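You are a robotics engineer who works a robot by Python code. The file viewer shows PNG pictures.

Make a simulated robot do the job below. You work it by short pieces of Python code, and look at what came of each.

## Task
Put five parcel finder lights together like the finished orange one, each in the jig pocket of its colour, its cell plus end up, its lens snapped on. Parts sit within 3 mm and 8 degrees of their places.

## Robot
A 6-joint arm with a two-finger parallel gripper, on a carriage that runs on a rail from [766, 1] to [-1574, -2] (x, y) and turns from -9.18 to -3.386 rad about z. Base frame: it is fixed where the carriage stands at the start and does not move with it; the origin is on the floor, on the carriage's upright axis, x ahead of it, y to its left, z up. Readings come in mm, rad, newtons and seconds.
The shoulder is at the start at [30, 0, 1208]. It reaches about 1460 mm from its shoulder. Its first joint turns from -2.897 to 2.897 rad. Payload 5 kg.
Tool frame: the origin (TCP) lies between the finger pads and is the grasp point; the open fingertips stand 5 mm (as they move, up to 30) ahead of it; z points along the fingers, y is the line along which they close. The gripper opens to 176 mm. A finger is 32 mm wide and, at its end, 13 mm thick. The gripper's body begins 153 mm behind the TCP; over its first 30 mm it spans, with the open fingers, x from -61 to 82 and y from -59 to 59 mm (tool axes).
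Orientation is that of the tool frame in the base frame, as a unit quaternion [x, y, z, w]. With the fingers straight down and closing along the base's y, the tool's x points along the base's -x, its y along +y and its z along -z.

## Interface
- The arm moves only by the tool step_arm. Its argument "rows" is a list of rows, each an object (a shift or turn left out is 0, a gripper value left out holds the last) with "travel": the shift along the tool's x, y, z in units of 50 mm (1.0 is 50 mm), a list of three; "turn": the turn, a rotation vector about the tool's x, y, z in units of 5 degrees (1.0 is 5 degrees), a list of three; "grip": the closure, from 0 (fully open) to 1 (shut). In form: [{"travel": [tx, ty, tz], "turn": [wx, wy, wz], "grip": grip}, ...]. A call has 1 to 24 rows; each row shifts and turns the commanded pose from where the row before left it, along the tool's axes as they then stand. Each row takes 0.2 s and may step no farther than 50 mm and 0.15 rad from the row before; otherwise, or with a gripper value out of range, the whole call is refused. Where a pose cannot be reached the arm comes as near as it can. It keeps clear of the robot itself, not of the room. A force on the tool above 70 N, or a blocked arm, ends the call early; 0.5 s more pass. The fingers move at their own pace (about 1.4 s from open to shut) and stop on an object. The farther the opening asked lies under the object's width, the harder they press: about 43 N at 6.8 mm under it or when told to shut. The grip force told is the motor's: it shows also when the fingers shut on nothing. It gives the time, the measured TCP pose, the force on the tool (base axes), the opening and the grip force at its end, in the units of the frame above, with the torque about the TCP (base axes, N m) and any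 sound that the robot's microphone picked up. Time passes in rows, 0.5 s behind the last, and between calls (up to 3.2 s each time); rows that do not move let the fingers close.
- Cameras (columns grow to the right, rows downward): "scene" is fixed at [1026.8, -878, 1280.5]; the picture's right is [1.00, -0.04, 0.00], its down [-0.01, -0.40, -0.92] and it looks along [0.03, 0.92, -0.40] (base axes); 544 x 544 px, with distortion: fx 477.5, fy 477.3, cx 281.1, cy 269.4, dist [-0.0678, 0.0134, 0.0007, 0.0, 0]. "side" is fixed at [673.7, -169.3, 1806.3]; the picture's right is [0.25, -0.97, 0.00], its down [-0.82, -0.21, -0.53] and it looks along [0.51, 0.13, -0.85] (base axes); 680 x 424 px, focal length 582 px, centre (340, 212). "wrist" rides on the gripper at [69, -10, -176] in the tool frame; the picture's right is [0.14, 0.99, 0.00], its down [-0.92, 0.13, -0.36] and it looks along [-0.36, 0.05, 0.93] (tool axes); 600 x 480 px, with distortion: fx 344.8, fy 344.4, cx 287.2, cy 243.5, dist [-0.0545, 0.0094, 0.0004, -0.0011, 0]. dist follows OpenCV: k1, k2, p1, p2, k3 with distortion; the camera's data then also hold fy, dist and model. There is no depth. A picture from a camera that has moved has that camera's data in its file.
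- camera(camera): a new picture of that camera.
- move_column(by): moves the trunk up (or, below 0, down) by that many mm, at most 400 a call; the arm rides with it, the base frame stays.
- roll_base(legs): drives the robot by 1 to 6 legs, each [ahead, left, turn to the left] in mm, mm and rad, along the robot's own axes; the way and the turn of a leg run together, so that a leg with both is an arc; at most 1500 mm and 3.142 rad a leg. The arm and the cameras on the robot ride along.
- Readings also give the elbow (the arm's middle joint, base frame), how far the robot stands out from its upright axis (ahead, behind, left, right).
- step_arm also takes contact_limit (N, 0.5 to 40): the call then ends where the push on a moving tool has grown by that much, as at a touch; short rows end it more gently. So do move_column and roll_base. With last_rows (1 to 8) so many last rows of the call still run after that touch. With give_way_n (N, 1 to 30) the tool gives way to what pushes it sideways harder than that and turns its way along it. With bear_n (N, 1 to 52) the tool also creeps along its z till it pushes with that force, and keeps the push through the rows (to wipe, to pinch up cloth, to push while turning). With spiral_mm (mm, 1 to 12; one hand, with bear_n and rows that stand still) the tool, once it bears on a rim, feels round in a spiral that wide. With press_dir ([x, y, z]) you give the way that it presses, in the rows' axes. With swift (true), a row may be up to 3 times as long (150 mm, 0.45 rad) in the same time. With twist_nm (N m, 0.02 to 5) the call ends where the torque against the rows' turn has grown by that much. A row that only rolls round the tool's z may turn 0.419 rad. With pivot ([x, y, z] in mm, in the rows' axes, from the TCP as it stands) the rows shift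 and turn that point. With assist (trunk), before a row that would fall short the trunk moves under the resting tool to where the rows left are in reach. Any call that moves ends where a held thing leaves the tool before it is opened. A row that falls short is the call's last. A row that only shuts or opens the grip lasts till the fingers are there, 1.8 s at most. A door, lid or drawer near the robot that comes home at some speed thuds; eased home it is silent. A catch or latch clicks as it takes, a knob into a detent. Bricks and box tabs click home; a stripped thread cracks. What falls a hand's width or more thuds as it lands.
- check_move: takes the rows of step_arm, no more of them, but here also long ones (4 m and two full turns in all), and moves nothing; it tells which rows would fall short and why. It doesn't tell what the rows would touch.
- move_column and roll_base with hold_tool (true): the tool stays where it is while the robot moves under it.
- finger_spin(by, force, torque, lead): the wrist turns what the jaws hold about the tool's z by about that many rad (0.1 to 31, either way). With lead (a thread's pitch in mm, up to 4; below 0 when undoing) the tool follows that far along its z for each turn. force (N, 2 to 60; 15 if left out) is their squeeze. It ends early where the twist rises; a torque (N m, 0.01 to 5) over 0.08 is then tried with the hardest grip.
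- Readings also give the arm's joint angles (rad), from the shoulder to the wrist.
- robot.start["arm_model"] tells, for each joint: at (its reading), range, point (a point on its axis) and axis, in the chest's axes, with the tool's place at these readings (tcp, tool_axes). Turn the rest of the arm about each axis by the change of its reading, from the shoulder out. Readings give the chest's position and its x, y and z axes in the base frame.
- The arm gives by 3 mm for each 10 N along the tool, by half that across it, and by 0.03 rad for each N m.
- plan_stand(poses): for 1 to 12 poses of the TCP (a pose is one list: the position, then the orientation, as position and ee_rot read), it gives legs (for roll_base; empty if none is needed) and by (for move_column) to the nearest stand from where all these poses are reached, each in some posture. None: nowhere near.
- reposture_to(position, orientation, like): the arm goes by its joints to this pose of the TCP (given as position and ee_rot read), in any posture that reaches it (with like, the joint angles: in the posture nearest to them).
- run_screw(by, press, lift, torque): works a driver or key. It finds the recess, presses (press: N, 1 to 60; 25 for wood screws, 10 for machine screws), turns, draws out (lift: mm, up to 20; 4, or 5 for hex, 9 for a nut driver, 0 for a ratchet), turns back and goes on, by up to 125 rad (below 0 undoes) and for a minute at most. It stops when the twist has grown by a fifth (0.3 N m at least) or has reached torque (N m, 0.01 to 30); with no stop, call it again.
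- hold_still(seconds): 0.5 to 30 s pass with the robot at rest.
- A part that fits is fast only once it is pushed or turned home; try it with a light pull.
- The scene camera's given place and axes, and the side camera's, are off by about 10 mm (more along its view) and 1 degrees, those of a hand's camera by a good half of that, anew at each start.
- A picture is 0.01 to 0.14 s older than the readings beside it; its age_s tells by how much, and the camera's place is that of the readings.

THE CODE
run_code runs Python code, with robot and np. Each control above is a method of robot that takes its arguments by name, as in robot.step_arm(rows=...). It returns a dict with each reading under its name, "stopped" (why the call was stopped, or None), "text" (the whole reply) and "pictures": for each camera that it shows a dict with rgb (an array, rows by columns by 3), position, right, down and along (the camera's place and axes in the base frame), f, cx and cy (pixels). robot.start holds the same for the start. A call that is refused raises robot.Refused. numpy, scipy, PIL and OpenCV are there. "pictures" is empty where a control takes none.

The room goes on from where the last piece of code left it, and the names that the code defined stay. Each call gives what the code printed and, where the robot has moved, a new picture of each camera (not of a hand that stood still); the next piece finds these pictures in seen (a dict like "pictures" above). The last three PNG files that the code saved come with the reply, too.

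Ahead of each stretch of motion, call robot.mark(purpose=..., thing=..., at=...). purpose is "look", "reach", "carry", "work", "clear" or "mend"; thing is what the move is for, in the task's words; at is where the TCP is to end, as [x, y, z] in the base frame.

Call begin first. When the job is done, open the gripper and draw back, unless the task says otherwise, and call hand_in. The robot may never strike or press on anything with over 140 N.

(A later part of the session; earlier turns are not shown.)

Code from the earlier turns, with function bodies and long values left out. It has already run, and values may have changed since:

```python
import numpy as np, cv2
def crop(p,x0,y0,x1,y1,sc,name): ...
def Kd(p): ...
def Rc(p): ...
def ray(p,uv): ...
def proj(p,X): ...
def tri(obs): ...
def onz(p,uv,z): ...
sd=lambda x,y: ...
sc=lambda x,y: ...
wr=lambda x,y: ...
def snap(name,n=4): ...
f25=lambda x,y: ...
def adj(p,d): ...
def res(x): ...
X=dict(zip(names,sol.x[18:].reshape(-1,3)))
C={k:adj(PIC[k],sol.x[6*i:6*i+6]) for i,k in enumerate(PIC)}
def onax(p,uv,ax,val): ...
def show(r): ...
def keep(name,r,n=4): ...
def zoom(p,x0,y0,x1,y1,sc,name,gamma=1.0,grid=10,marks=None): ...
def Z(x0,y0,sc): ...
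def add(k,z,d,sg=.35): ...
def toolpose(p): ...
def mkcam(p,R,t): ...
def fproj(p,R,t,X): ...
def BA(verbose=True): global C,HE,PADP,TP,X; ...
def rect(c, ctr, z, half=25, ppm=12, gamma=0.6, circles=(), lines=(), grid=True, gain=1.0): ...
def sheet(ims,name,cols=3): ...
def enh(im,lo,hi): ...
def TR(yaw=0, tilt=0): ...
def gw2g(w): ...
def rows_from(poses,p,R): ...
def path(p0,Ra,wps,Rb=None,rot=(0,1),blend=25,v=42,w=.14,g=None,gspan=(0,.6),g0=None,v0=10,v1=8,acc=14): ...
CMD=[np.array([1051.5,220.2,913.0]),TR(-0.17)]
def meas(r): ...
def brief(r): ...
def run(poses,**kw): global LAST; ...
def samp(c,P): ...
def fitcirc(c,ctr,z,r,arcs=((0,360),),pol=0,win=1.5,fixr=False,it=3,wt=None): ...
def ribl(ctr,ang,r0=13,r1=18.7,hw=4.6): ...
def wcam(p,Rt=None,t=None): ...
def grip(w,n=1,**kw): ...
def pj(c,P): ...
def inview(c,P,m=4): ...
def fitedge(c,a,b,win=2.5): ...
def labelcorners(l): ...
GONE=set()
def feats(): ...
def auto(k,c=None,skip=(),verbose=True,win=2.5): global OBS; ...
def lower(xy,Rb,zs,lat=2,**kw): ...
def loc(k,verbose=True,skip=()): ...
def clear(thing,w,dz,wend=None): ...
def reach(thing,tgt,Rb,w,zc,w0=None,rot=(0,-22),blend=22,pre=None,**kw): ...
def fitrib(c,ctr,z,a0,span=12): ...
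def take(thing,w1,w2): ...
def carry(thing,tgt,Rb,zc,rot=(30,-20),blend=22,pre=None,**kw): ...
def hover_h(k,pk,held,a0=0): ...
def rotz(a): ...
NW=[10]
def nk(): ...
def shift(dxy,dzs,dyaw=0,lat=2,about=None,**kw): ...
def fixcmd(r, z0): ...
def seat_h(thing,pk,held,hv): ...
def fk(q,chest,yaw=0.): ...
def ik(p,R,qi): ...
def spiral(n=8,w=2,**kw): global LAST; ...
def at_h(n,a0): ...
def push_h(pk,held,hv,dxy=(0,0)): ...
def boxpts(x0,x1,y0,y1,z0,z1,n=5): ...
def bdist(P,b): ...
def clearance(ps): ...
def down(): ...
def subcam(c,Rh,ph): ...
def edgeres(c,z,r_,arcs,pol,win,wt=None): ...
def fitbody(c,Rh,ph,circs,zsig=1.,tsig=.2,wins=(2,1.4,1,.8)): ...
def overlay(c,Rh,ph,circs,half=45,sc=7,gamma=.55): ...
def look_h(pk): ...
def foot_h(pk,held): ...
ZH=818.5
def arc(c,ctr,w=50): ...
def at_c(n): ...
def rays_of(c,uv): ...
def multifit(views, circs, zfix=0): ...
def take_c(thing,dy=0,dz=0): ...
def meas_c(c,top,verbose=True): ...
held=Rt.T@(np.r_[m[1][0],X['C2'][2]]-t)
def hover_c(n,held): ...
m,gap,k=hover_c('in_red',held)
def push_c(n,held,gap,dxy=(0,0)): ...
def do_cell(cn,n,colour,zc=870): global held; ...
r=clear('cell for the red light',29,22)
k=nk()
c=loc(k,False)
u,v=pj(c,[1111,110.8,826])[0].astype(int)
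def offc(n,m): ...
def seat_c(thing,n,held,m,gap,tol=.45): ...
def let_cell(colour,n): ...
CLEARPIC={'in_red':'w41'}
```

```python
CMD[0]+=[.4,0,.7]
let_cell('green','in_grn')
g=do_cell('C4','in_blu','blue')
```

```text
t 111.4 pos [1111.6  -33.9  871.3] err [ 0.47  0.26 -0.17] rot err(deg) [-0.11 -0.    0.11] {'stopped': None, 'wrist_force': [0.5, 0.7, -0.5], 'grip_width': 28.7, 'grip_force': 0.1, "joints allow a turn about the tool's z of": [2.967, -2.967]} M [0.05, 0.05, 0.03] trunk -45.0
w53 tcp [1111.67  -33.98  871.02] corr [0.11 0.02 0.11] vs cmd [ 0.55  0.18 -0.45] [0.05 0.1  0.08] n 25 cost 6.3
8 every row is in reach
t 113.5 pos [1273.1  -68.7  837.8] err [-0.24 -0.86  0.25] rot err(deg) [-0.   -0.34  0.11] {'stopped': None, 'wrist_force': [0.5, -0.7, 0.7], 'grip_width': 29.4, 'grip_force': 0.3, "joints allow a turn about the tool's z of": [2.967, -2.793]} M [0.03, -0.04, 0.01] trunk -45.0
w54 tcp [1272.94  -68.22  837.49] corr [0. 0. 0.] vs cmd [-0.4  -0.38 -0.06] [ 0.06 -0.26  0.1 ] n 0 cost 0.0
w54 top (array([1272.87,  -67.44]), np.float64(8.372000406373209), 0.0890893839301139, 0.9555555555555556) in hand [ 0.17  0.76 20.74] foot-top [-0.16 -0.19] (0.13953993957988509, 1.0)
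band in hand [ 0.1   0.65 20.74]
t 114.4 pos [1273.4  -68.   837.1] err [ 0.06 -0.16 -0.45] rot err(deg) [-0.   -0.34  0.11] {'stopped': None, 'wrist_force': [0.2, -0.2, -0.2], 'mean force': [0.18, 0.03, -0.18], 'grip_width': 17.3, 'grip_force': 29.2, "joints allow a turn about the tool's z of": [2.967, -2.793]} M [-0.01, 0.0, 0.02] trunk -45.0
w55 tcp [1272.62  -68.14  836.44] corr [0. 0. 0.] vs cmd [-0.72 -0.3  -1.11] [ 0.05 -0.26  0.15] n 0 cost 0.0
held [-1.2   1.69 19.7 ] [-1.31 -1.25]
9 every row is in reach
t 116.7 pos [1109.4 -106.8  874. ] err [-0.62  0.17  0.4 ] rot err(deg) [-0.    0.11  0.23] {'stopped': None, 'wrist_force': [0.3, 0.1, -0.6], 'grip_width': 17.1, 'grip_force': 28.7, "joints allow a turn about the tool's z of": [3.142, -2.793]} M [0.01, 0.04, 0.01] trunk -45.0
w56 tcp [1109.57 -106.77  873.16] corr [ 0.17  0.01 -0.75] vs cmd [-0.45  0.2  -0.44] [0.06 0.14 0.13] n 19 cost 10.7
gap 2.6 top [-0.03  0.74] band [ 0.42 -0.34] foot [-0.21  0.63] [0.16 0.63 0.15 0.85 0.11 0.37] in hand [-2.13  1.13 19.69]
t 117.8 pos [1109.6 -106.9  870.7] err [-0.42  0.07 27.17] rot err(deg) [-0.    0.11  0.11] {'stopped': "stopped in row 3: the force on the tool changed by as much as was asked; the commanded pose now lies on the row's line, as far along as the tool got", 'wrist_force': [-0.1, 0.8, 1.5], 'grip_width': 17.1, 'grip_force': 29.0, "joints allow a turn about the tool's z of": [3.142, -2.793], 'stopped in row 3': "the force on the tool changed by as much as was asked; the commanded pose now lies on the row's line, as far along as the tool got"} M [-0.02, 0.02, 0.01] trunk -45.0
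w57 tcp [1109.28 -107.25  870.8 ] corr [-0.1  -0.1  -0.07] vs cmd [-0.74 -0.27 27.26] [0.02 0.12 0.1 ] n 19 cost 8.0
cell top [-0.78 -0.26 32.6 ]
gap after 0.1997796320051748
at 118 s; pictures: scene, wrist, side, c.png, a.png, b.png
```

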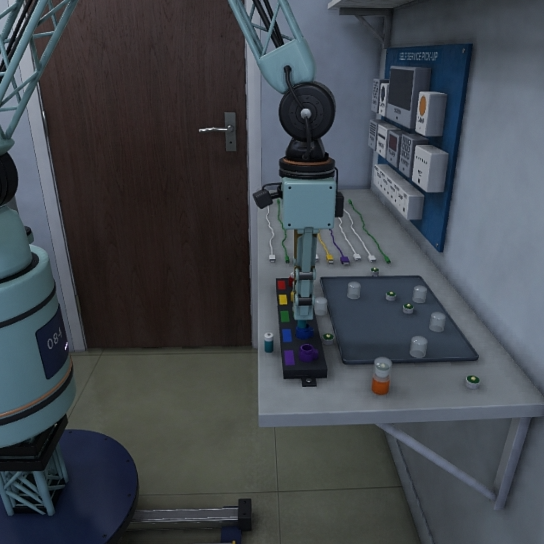

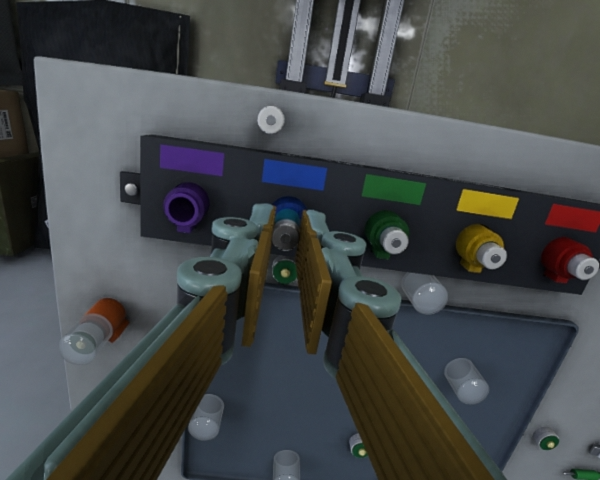

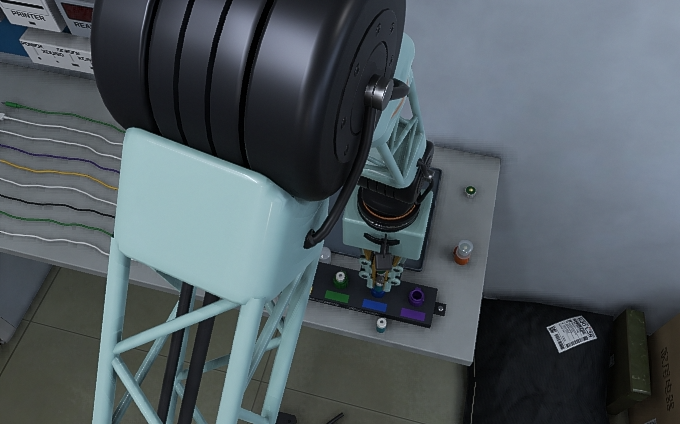

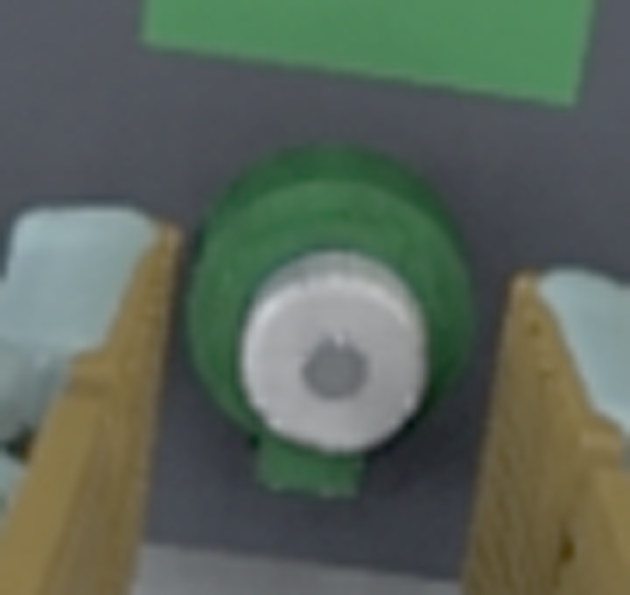

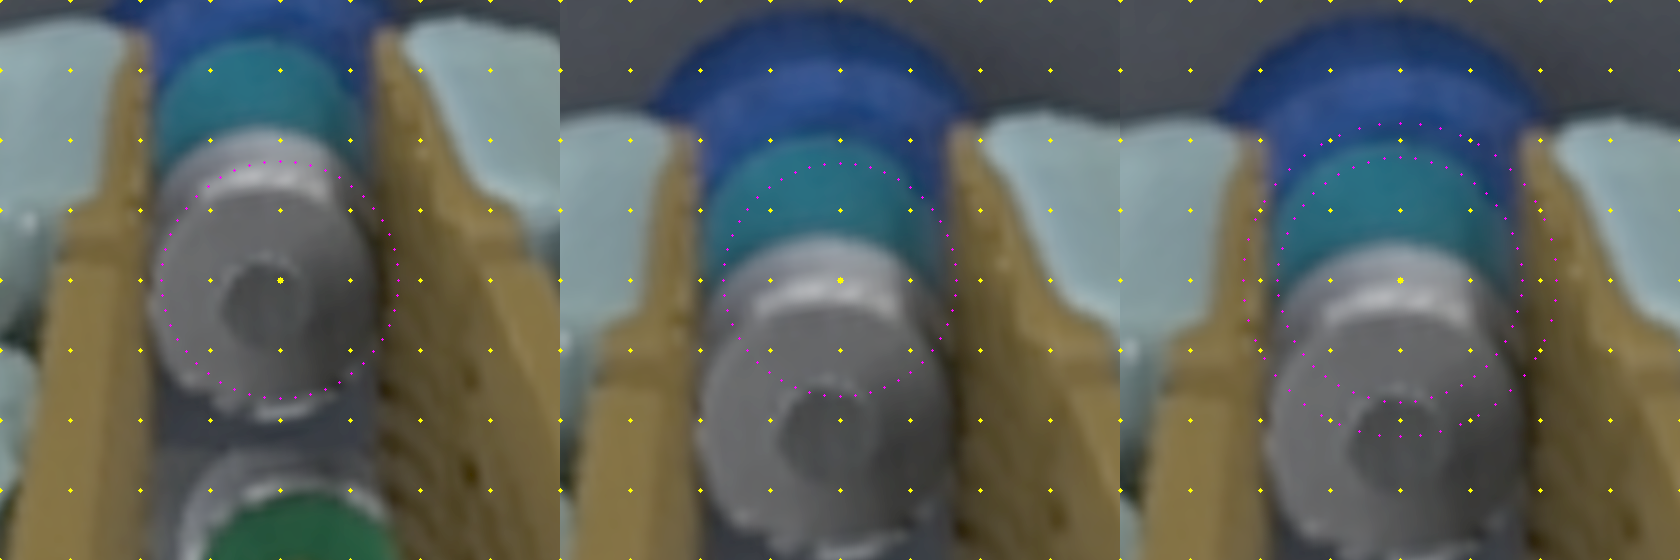

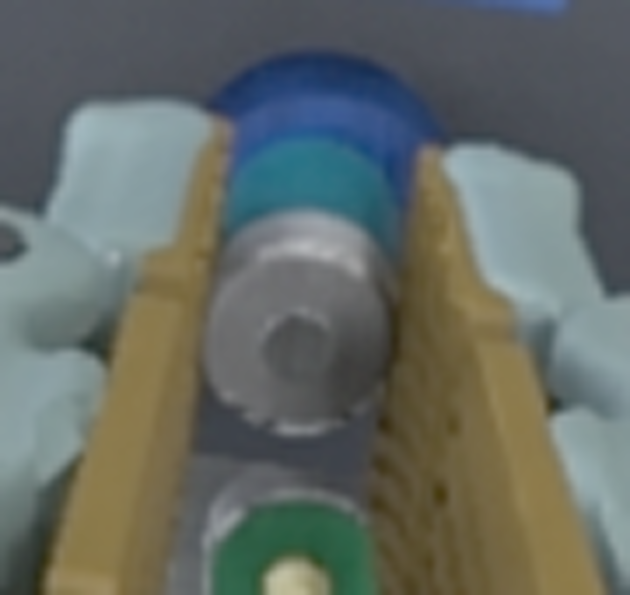

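```python
def meas_c(c,top,verbose=True):
    b=fitcirc(c,top,top[2]-8.36,8.44,arcs=arc(c,top,55),pol=-1,wt=[1,-.8,0],win=2.2,fixr=True)
    b=fitcirc(c,b[0],top[2]-8.36,8.44,arcs=arc(c,top,65),pol=-1,wt=[1,-.3,0],win=.8,fixr=True)
    tp=fitcirc(c,b[0],top[2]+.07,8.36,arcs=[(a+180,b_+180) for a,b_ in arc(c,top,60)],pol=-1,win=1.2,fixr=True)
    g=fitcirc(c,b[0],top[2]-32.46,8.33,arcs=arc(c,top,60),pol=0,win=.9,fixr=True)
    return tp,b,g
held=np.array([.1,-.15,19.9]);n='in_blu'
m,gap,k=hover_c(n,held)
```

```text
w58 tcp [1109.28 -107.22  870.81] corr [-0.1  -0.07 -0.05] vs cmd [-0.74 -0.25  0.31] [0.   0.12 0.1 ] n 19 cost 7.5
gap 0.0 top [-1.49 -2.01] band [-2.02 -2.13] foot [-2.4  -1.55] [0.06 0.9  0.04 0.94 0.08 0.9 ] in hand [ 0.04 -0.19 19.9 ]
at 118 s; pictures: a.png
```

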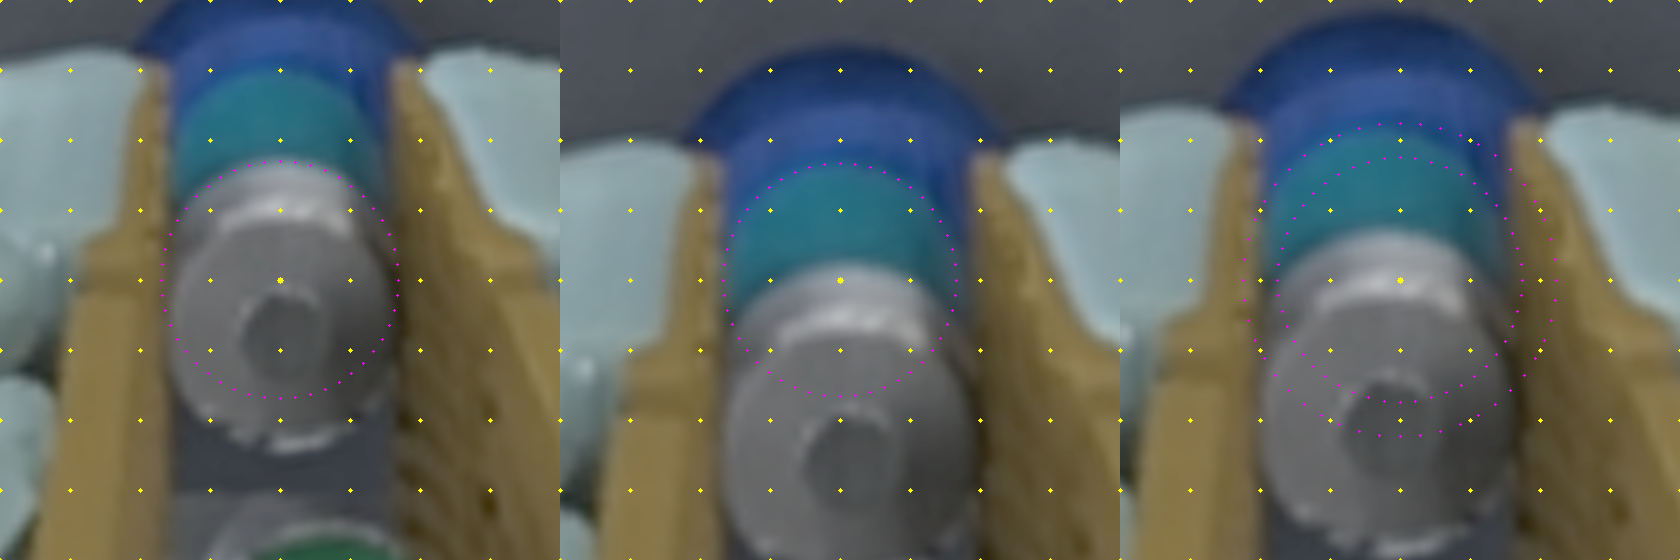

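```python
robot.mark(purpose='mend',thing='cell for the blue light',at=(CMD[0]+[1.8,1.4,1.6]).tolist())
p0=CMD[0].copy();run([(p0+[0,0,1.2],CMD[1],None),(p0+[.9,.7,1.7],CMD[1],None),(p0+[1.8,1.4,1.7],CMD[1],None)])
m,gap,k=hover_c(n,held)
print('gap after',seat_c('cell for the blue light',n,held,m,gap))
```

```text
t 118.7 pos [1111.5 -105.3  871.7] err [-0.32  0.27 -0.5 ] rot err(deg) [-0.    0.11  0.23] {'stopped': None, 'wrist_force': [0.0, 0.1, -0.4], 'grip_width': 17.1, 'grip_force': 28.5, "joints allow a turn about the tool's z of": [3.142, -2.793]} M [0.01, 0.02, -0.02] trunk -45.0
w59 tcp [1111.93 -106.23  871.83] corr [ 0.38 -0.59  0.34] vs cmd [ 0.11 -0.65 -0.37] [0.05 0.15 0.11] n 19 cost 6.5
gap 1.0 top [ 1.11 -0.92] band [ 0.61 -1.08] foot [ 0.39 -0.42] [0.05 0.9  0.04 0.97 0.05 0.97] in hand [ 0.05 -0.15 19.9 ]
t 119.2 pos [1112.  -105.2  872.5] err [ 0.46 -0.28  0.3 ] rot err(deg) [-0.   -0.    0.11] {'stopped': None, 'wrist_force': [0.3, 0.3, -0.9], 'grip_width': 17.1, 'grip_force': 28.0, "joints allow a turn about the tool's z of": [3.142, -2.793]} M [-0.04, 0.01, -0.01] trunk -45.0
w60 tcp [1111.97 -104.95  872.02] corr [-0.11  0.16 -0.67] vs cmd [ 0.43 -0.03 -0.17] [0.   0.08 0.08] n 19 cost 9.4
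gap 1.2 top [1.2 0.3] band [0.69 0.19] foot [0.44 0.58] [0.06 0.87 0.05 0.97 0.06 0.97] in hand [ 0.04 -0.14 19.9 ]
t 120.5 pos [1111.2 -104.8  871. ] err [-0.05  0.36 27.53] rot err(deg) [-0.   -0.    0.11] {'stopped': "stopped in row 4: the force on the tool changed by as much as was asked; the commanded pose now lies on the row's line, as far along as the tool got", 'wrist_force': [-0.3, -0.2, 0.4], 'grip_width': 17.1, 'grip_force': 28.3, "joints allow a turn about the tool's z of": [3.142, -2.793], 'stopped in row 4': "the force on the tool changed by as much as was asked; the commanded pose now lies on the row's line, as far along as the tool got"} M [-0.03, -0.01, -0.01] trunk -45.0
w61 tcp [1110.59 -104.77  870.69] corr [-0.03  0.32 -0.36] vs cmd [-0.66  0.39 27.22] [0.01 0.13 0.1 ] n 19 cost 10.8
cell top [-0.78  0.37 32.29]
gap after -0.11012061560597886
at 120 s; pictures: scene, wrist, side, a.png, b.png
```

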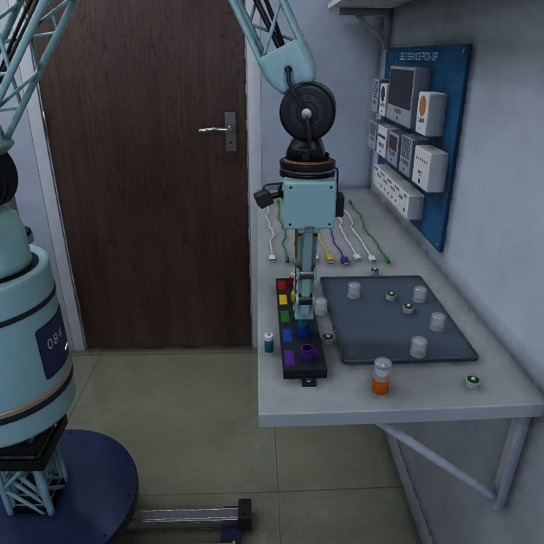

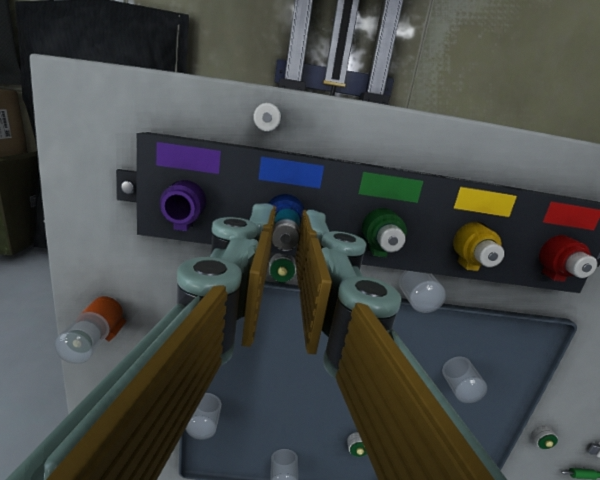

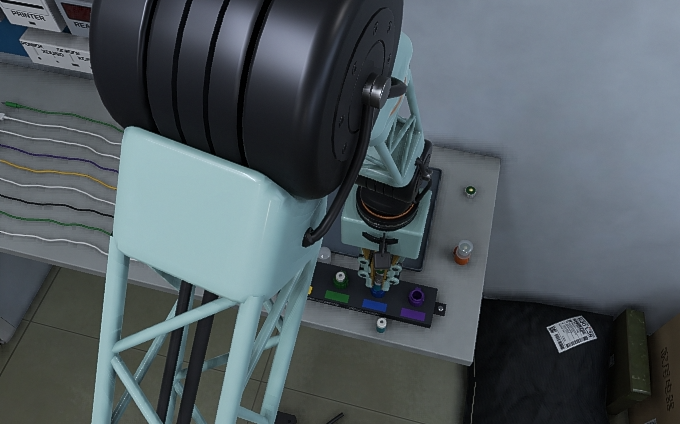

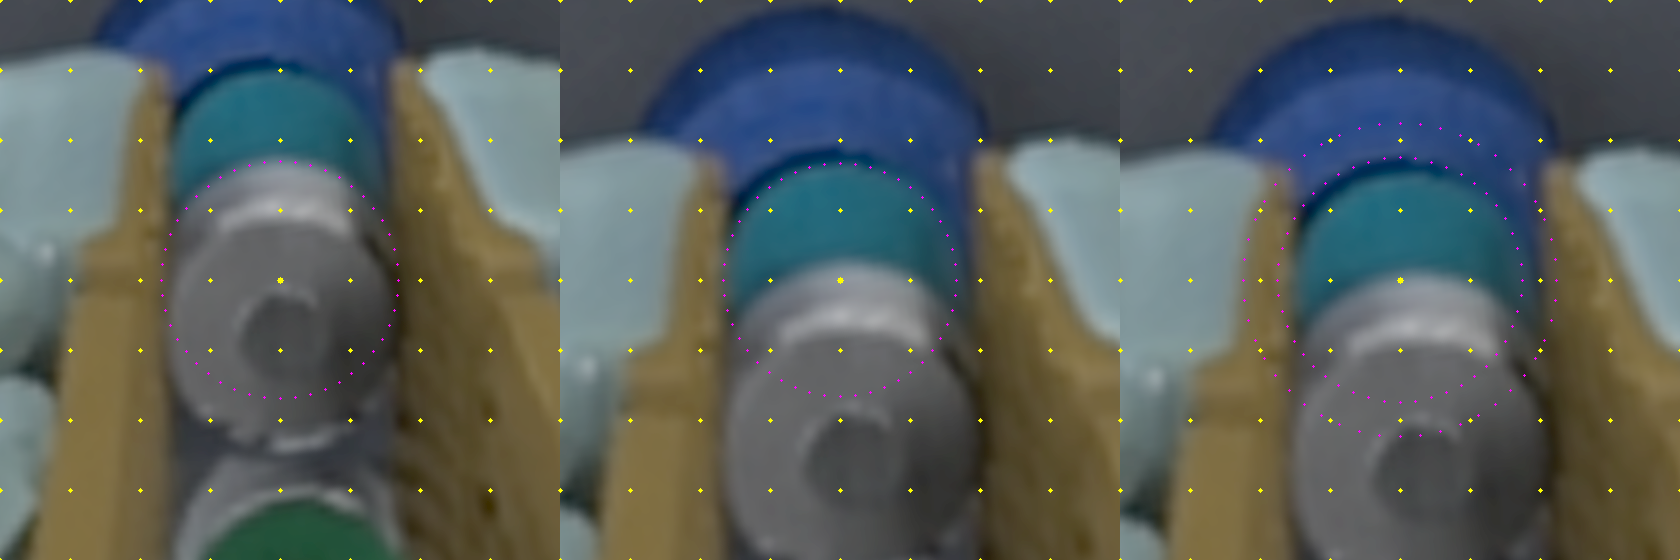

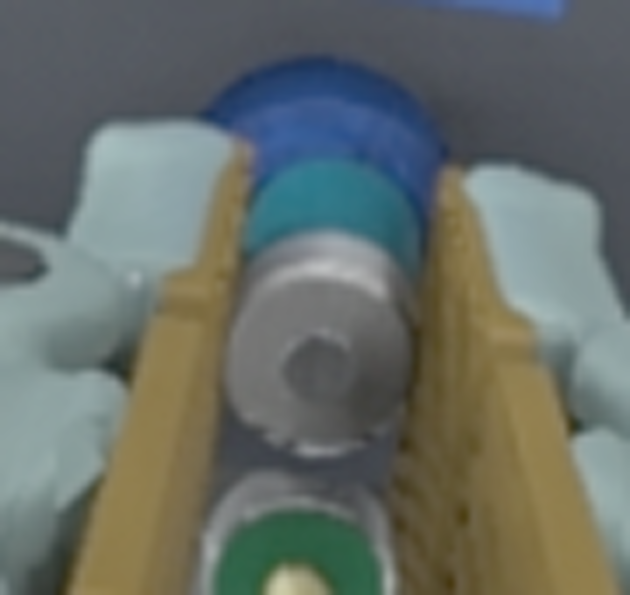

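```python
m,gap,k=hover_c(n,held);off=offc(n,m);print(off)
robot.mark(purpose='mend',thing='cell for the blue light',at=(CMD[0]+[off[0],off[1]*.6,-24]).tolist())
p0=CMD[0].copy();d=np.array([off[0],off[1]*.6,0])
run([(p0+[0,0,1.]+d*.3,CMD[1],None),(p0+[0,0,1.9]+d,CMD[1],None),(p0+[0,0,1.1]+d,CMD[1],None)])
m,gap,k=hover_c(n,held)
```

```text
w62 tcp [1110.59 -104.78  870.68] corr [-0.03  0.31 -0.36] vs cmd [-0.66  0.38  0.29] [0.02 0.13 0.1 ] n 19 cost 10.4
gap -0.1 top [-0.19  0.48] band [-0.7   0.38] foot [-1.06  0.99] [0.07 0.9  0.03 0.91 0.04 1.  ] in hand [ 0.03 -0.13 19.9 ]
[ 0.85 -0.38]
t 121.4 pos [1112.4 -105.3  870.3] err [ 0.3   0.08 -1.19] rot err(deg) [-0.    0.11  0.23] {'stopped': None, 'wrist_force': [-0.2, -0.4, -0.3], 'grip_width': 17.1, 'grip_force': 28.7, "joints allow a turn about the tool's z of": [3.142, -2.793]} M [0.0, -0.01, -0.02] trunk -45.0
w63 tcp [1111.71 -105.89  870.2 ] corr [ 0.08  0.42 -0.1 ] vs cmd [-0.39 -0.51 -1.29] [0.03 0.15 0.1 ] n 19 cost 9.1
gap -0.6 top [ 0.91 -0.61] band [ 0.39 -0.75] foot [ 0.11 -0.34] [0.04 0.9  0.04 0.94 0.05 0.93] in hand [ 0.04 -0.15 19.9 ]
at 121 s; pictures: scene, wrist, side, a.png
```

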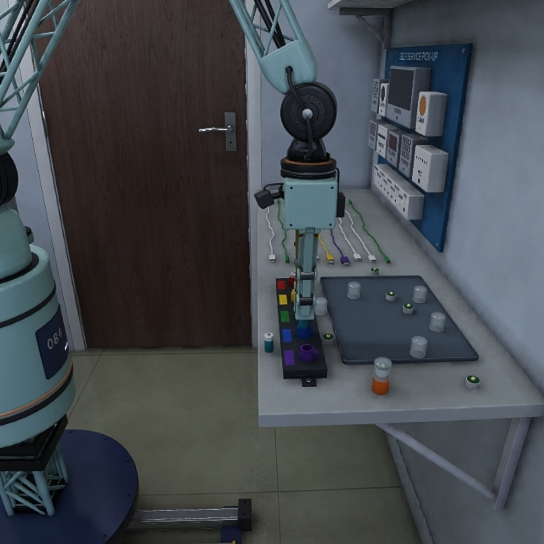

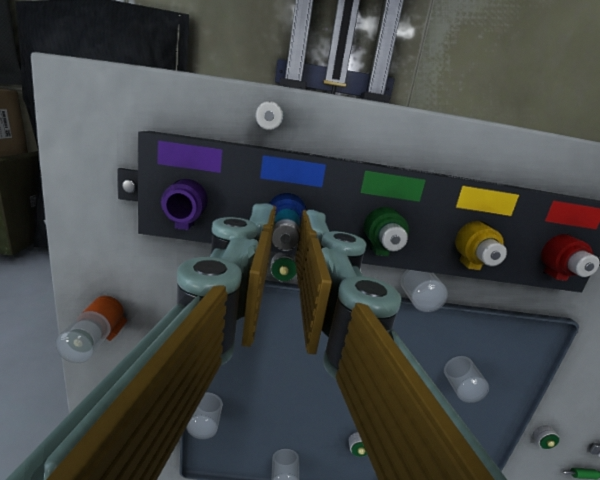

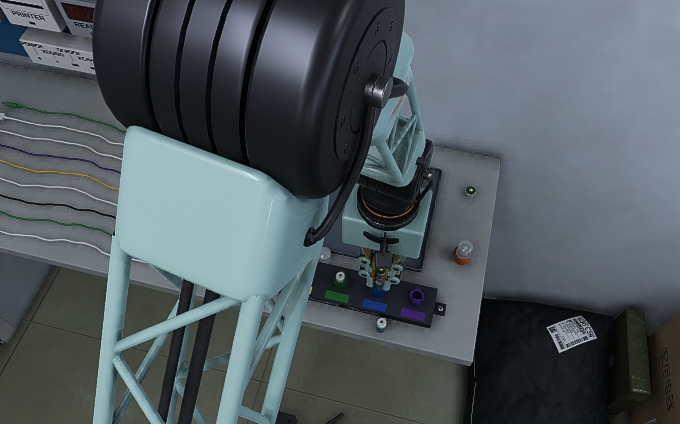

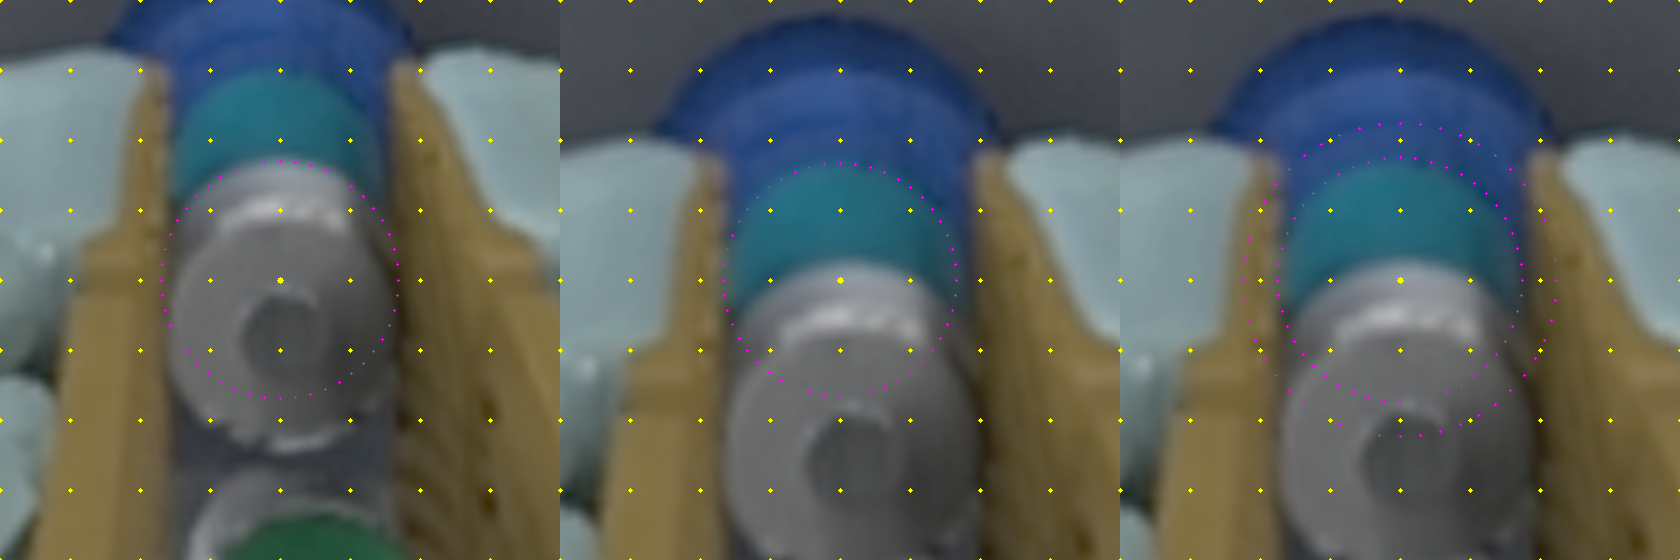

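```python
robot.mark(purpose='carry',thing='cell for the blue light',at=(CMD[0]-[0,0,24]).tolist())
print(push_c(n,held,0.0))
```

```text
t 124.4 pos [1111.6 -105.2  846.9] err [-0.5   0.18  2.91] rot err(deg) [-0.   -0.    0.23] {'stopped': "stopped in row 13: the force on the tool changed by as much as was asked; the commanded pose now lies on the row's line, as far along as the tool got", 'wrist_force': [-0.1, 0.9, -0.3], 'grip_width': 17.1, 'grip_force': 28.9, "joints allow a turn about the tool's z of": [3.142, -2.793], 'stopped in row 13': "the force on the tool changed by as much as was asked; the commanded pose now lies on the row's line, as far along as the tool got"} M [0.0, -0.07, 0.04] trunk -45.0
w64 tcp [1111.74 -105.89  846.66] corr [ 0.2  -0.01 -0.3 ] vs cmd [-0.36 -0.51  2.67] [0.01 0.04 0.1 ] n 18 cost 6.1
cell top [ 0.41 -0.75  8.26]
-24.14431839160966
at 124 s; pictures: scene, wrist, side, b.png
```

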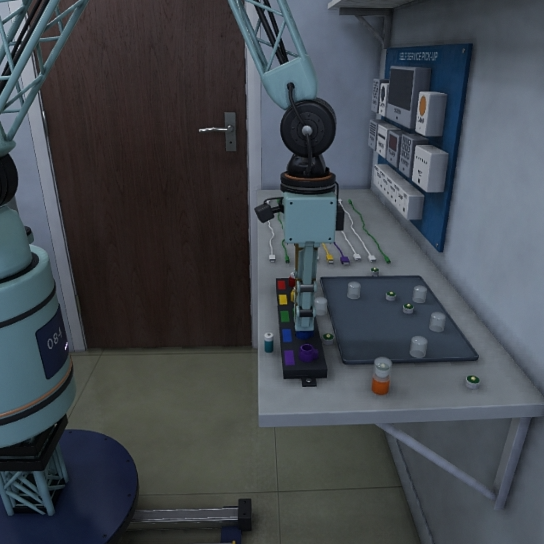

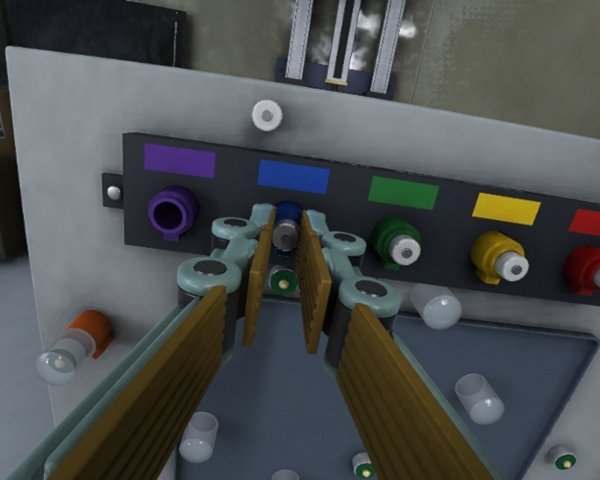

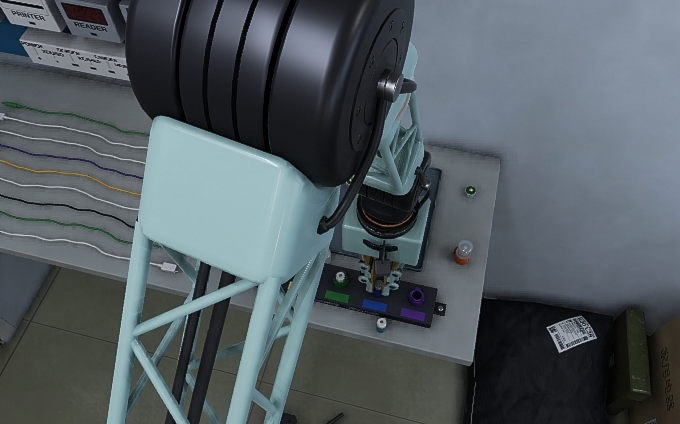

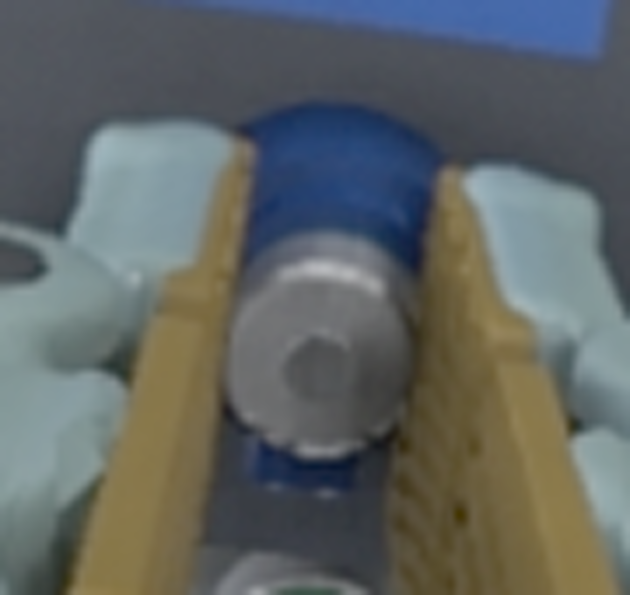

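```python
let_cell('blue','in_blu')
g=do_cell('C5','in_pur','purple',868)
```

```text
t 125.9 pos [1112.3 -107.6  870. ] err [ 0.2  -2.22  1.64] rot err(deg) [-0.   -0.    0.23] {'stopped': None, 'wrist_force': [0.7, -0.3, 0.1], 'grip_width': 28.8, 'grip_force': 0.1, "joints allow a turn about the tool's z of": [3.142, -2.793]} M [0.0, 0.02, 0.01] trunk -45.0
w65 tcp [1111.88 -106.2   869.15] corr [ 0.    0.74 -0.8 ] vs cmd [-0.22 -0.81  0.79] [0.01 0.03 0.1 ] n 18 cost 9.8
6 every row is in reach
t 127.5 pos [1046.3 -126.4  833.2] err [-0.19 -0.2  -0.58] rot err(deg) [-0.   -0.11  0.23] {'stopped': None, 'wrist_force': [0.0, 0.4, -0.1], 'grip_width': 30.0, 'grip_force': 0.1, "joints allow a turn about the tool's z of": [3.142, -2.793]} M [0.03, -0.02, 0.0] trunk -45.0
w66 tcp [1047.05 -126.3   833.11] corr [ 0.26 -0.43 -0.6 ] vs cmd [ 0.56 -0.1  -0.67] [ 0.01 -0.03  0.16] n 4 cost 1.8
w66 top (array([1046.37, -125.91]), np.float64(8.180530888088194), 0.1919236135729374, 0.9666666666666667) in hand [ 0.69  0.39 20.13] foot-top [-0.15 -0.33] (0.04045879022620458, 1.0)
band in hand [ 0.51  0.22 20.13]
t 128.5 pos [1046.3 -126.3  833.3] err [-0.19 -0.1  -0.48] rot err(deg) [-0.   -0.11  0.23] {'stopped': None, 'wrist_force': [0.2, -0.2, -0.2], 'mean force': [-0.29, 0.02, 0.03], 'grip_width': 16.9, 'grip_force': 26.5, "joints allow a turn about the tool's z of": [3.142, -2.793]} M [0.01, 0.02, -0.01] trunk -45.0
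w67 tcp [1047.13 -126.38  833.21] corr [ 0.31 -0.59 -0.61] vs cmd [ 0.64 -0.17 -0.57] [ 0.01 -0.06  0.19] n 5 cost 3.4
held [ 0.51 -0.24 20.23] [-0.01 -0.03]
7 every row is in reach
t 130.3 pos [1111.9 -179.5  874.8] err [ 0.11 -1.83  0.67] rot err(deg) [-0.   -0.11  0.23] {'stopped': None, 'wrist_force': [0.7, -0.5, -1.1], 'grip_width': 16.9, 'grip_force': 26.7, "joints allow a turn about the tool's z of": [3.316, -2.618]} M [0.04, -0.05, -0.01] trunk -45.0
w68 tcp [1111.67 -178.58  874.25] corr [-0.09  0.07 -0.55] vs cmd [-0.12 -0.92  0.12] [ 0.   -0.09  0.13] n 13 cost 6.8
gap 3.1 top [ 0.15 -0.27] band [-0.1  -0.88] foot [-0.2  -0.79] [0.15 0.93 0.03 0.94 0.04 0.97] in hand [ 0.52 -0.2  20.23]
t 131.0 pos [1113.3 -177.6  874. ] err [ 1.51 -0.43  1.25] rot err(deg) [-0.   -0.11  0.23] {'stopped': None, 'wrist_force': [-0.1, -0.2, -0.8], 'grip_width': 16.9, 'grip_force': 26.1, "joints allow a turn about the tool's z of": [3.316, -2.618]} M [-0.01, -0.03, 0.0] trunk -45.0
w69 tcp [1112.93 -177.57  873.43] corr [-0.29 -0.19 -0.12] vs cmd [ 1.14 -0.41  0.68] [ 0.07 -0.01  0.15] n 13 cost 7.0
gap 2.3 top [1.25 0.97] band [1.12 0.15] foot [0.85 0.13] [0.17 0.67 0.04 1.   0.04 1.  ] in hand [ 0.53 -0.2  20.23]
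t 131.6 pos [1111.  -177.2  872.7] err [-0.24 -0.03  0.63] rot err(deg) [-0.   -0.11  0.23] {'stopped': None, 'wrist_force': [-0.1, 0.6, 0.3], 'grip_width': 16.9, 'grip_force': 26.8, "joints allow a turn about the tool's z of": [3.316, -2.618]} M [0.02, 0.0, -0.02] trunk -45.0
w70 tcp [1111.59 -177.49  871.99] corr [ 0.38 -0.02 -0.21] vs cmd [ 0.35 -0.32 -0.08] [ 0.04 -0.03  0.13] n 13 cost 5.1
gap 0.9 top [0.2  0.57] band [-0.18  0.22] foot [-0.14  0.21] [0.08 0.9  0.03 0.94 0.06 1.  ] in hand [ 0.51 -0.21 20.23]
t 134.5 pos [1112.  -176.1  848.1] err [0.76 1.07 4.4 ] rot err(deg) [-0.   -0.11  0.23] {'stopped': "stopped in row 12: the force on the tool changed by as much as was asked; the commanded pose now lies on the row's line, as far along as the tool got", 'wrist_force': [0.1, 0.0, 0.9], 'grip_width': 16.9, 'grip_force': 26.8, "joints allow a turn about the tool's z of": [3.316, -2.618], 'stopped in row 12': "the force on the tool changed by as much as was asked; the commanded pose now lies on the row's line, as far along as the tool got"} M [0.0, 0.0, -0.01] trunk -45.0
w71 tcp [1111.33 -176.77  846.97] corr [-0.39  0.12 -0.57] vs cmd [0.09 0.4  3.27] [ 0.06 -0.04  0.14] n 13 cost 11.4
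cell top [-0.44  0.91  8.24]
gap after -24.15770466232948
at 135 s; pictures: scene, wrist, side, c.png, a.png, b.png
```

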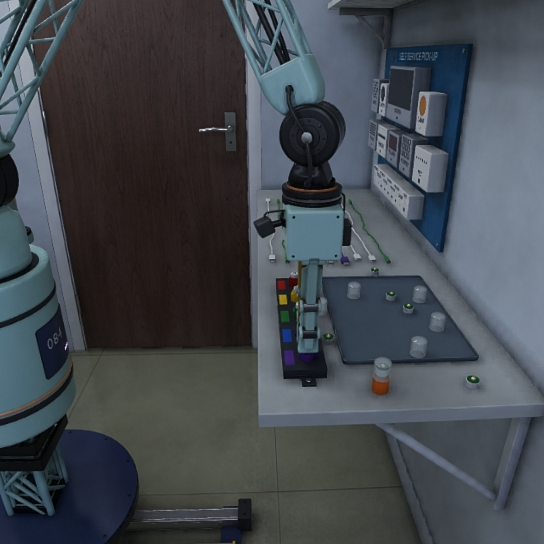

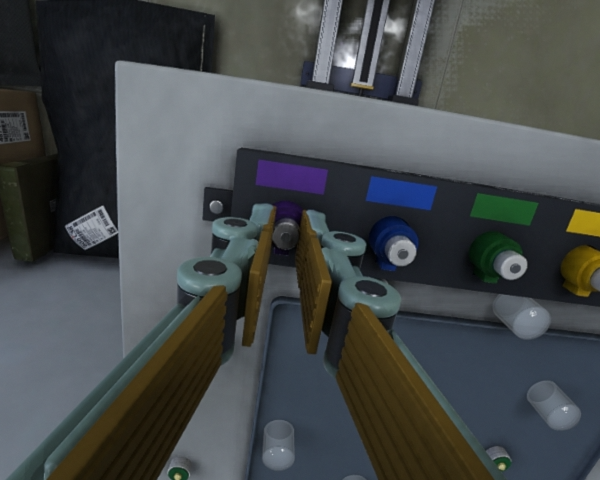

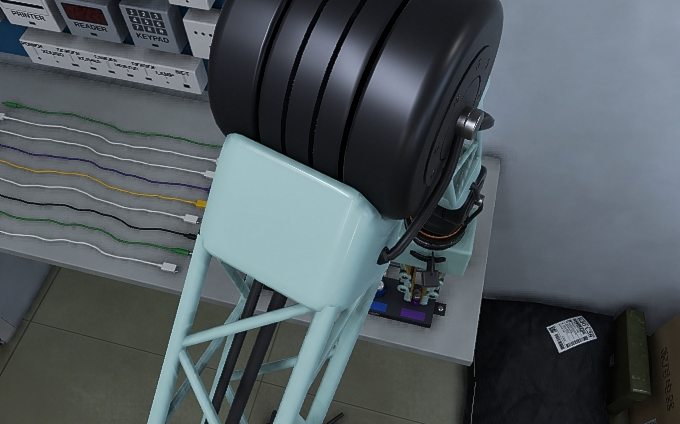

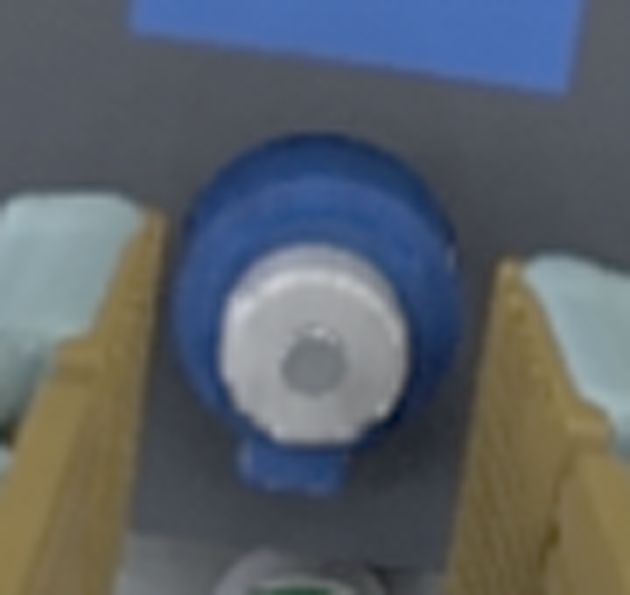

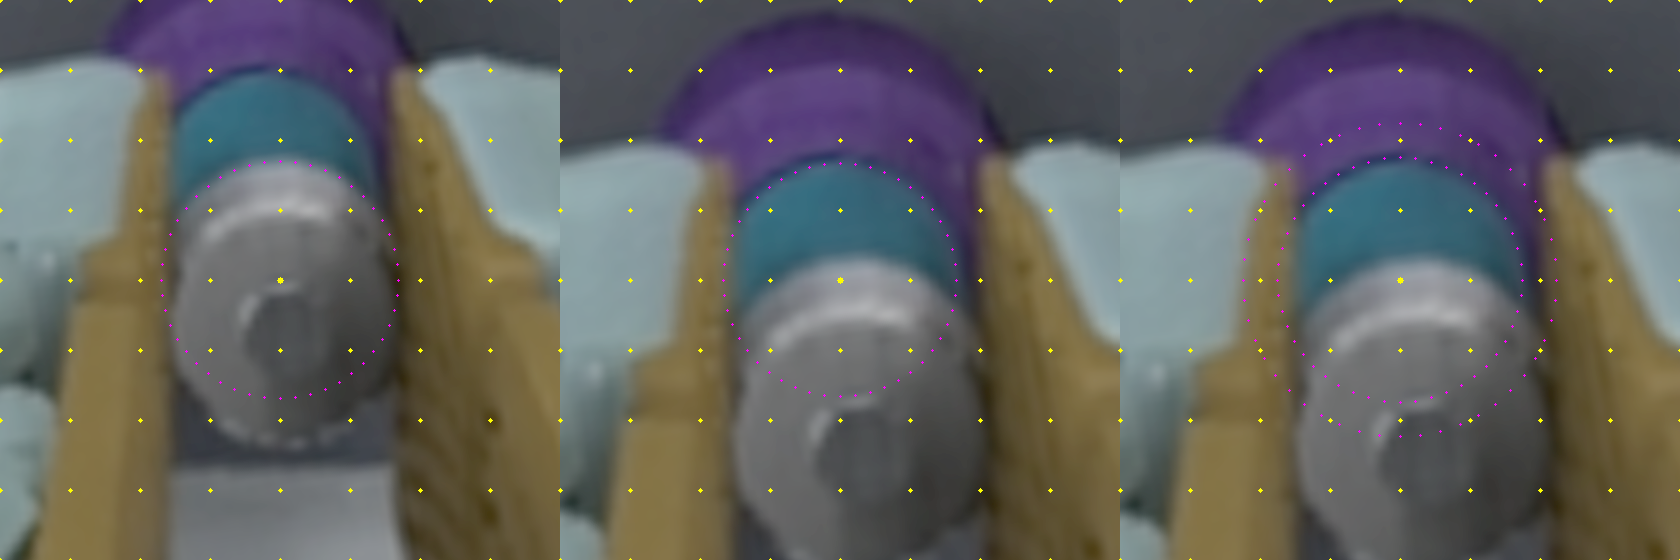

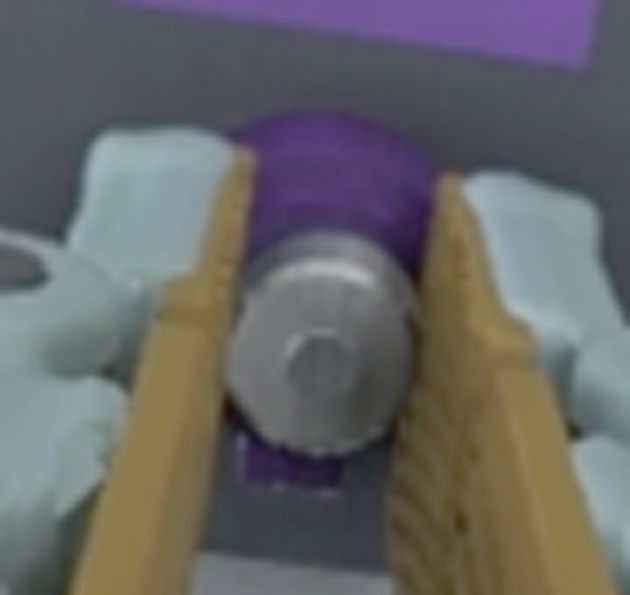

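```python
let_cell('purple','in_pur')
GONE.update(['in_red','in_yel','in_grn','in_blu','in_pur'])
for i in '12345': X['B'+i]=X['b'+i]-[0,0,2.5]
xb=multifit([('w9','B2'),('w9','B3'),('w7','B4'),('w6','B4'),('w17','B4'),('w4','B1'),('w3','B1'),('w22','B1'),('w23','B1'),('w28','B1'),('w28','B2'),('w22','B3'),('w9','B5'),('w36','B2'),('w54','B3'),('w54','B2'),('w48','B3'),('w48','B2'),('w42','B1')],
 [[0,10.3,'full',1,[1,-.9,.3]]])
xb2=multifit([('w9','B2'),('w9','B3'),('w28','B2'),('w22','B3'),('w36','B2'),('w54','B3'),('w54','B2'),('w48','B3'),('w48','B2'),('w42','B2')],
 [[0,10.3,'full',1,[1,-.9,.3]],[-10,11,'near',-1,[1,.3,0]]])
ims=[]
for kk,b in [('w54','B3'),('w48','B2'),('w42','B1'),('w9','B3')]:
    u,v=pj(C[kk],X[b])[0].astype(int)
    if 30<u<570 and 30<v<450: ims.append(zoom(C[kk],u-30,v-30,u+30,v+30,9,None,.7))
sheet(ims,'a.png',2)
```

```text
t 135.8 pos [1112.4 -177.4  868.9] err [ 1.16 -0.23  0.23] rot err(deg) [-0.   -0.11  0.23] {'stopped': None, 'wrist_force': [-0.3, -0.1, 0.4], 'grip_width': 29.6, 'grip_force': 0.0, "joints allow a turn about the tool's z of": [3.316, -2.618]} M [-0.01, 0.04, -0.02] trunk -45.0
w72 tcp [1111.98 -177.54  868.33] corr [-0.17 -0.2  -0.08] vs cmd [ 0.74 -0.38 -0.34] [ 0.04 -0.03  0.12] n 12 cost 7.7
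{'B1': array([1318.52,  203.88]), 'B2': array([1323.53,   63.51]), 'B3': array([1345.74,    4.49]), 'B4': array([1160.04, -100.74]), 'B5': array([1384.96, -244.63])} z,r [[ 0.21 10.32]] med 0.22237465421443225
{'B2': array([1323.57,   63.59]), 'B3': array([1345.86,    4.32])} z,r [[  0.06  10.43]
 [-11.02  11.06]] med 0.18152868875286732
at 136 s; pictures: scene, wrist, side, c.png, a.png
```

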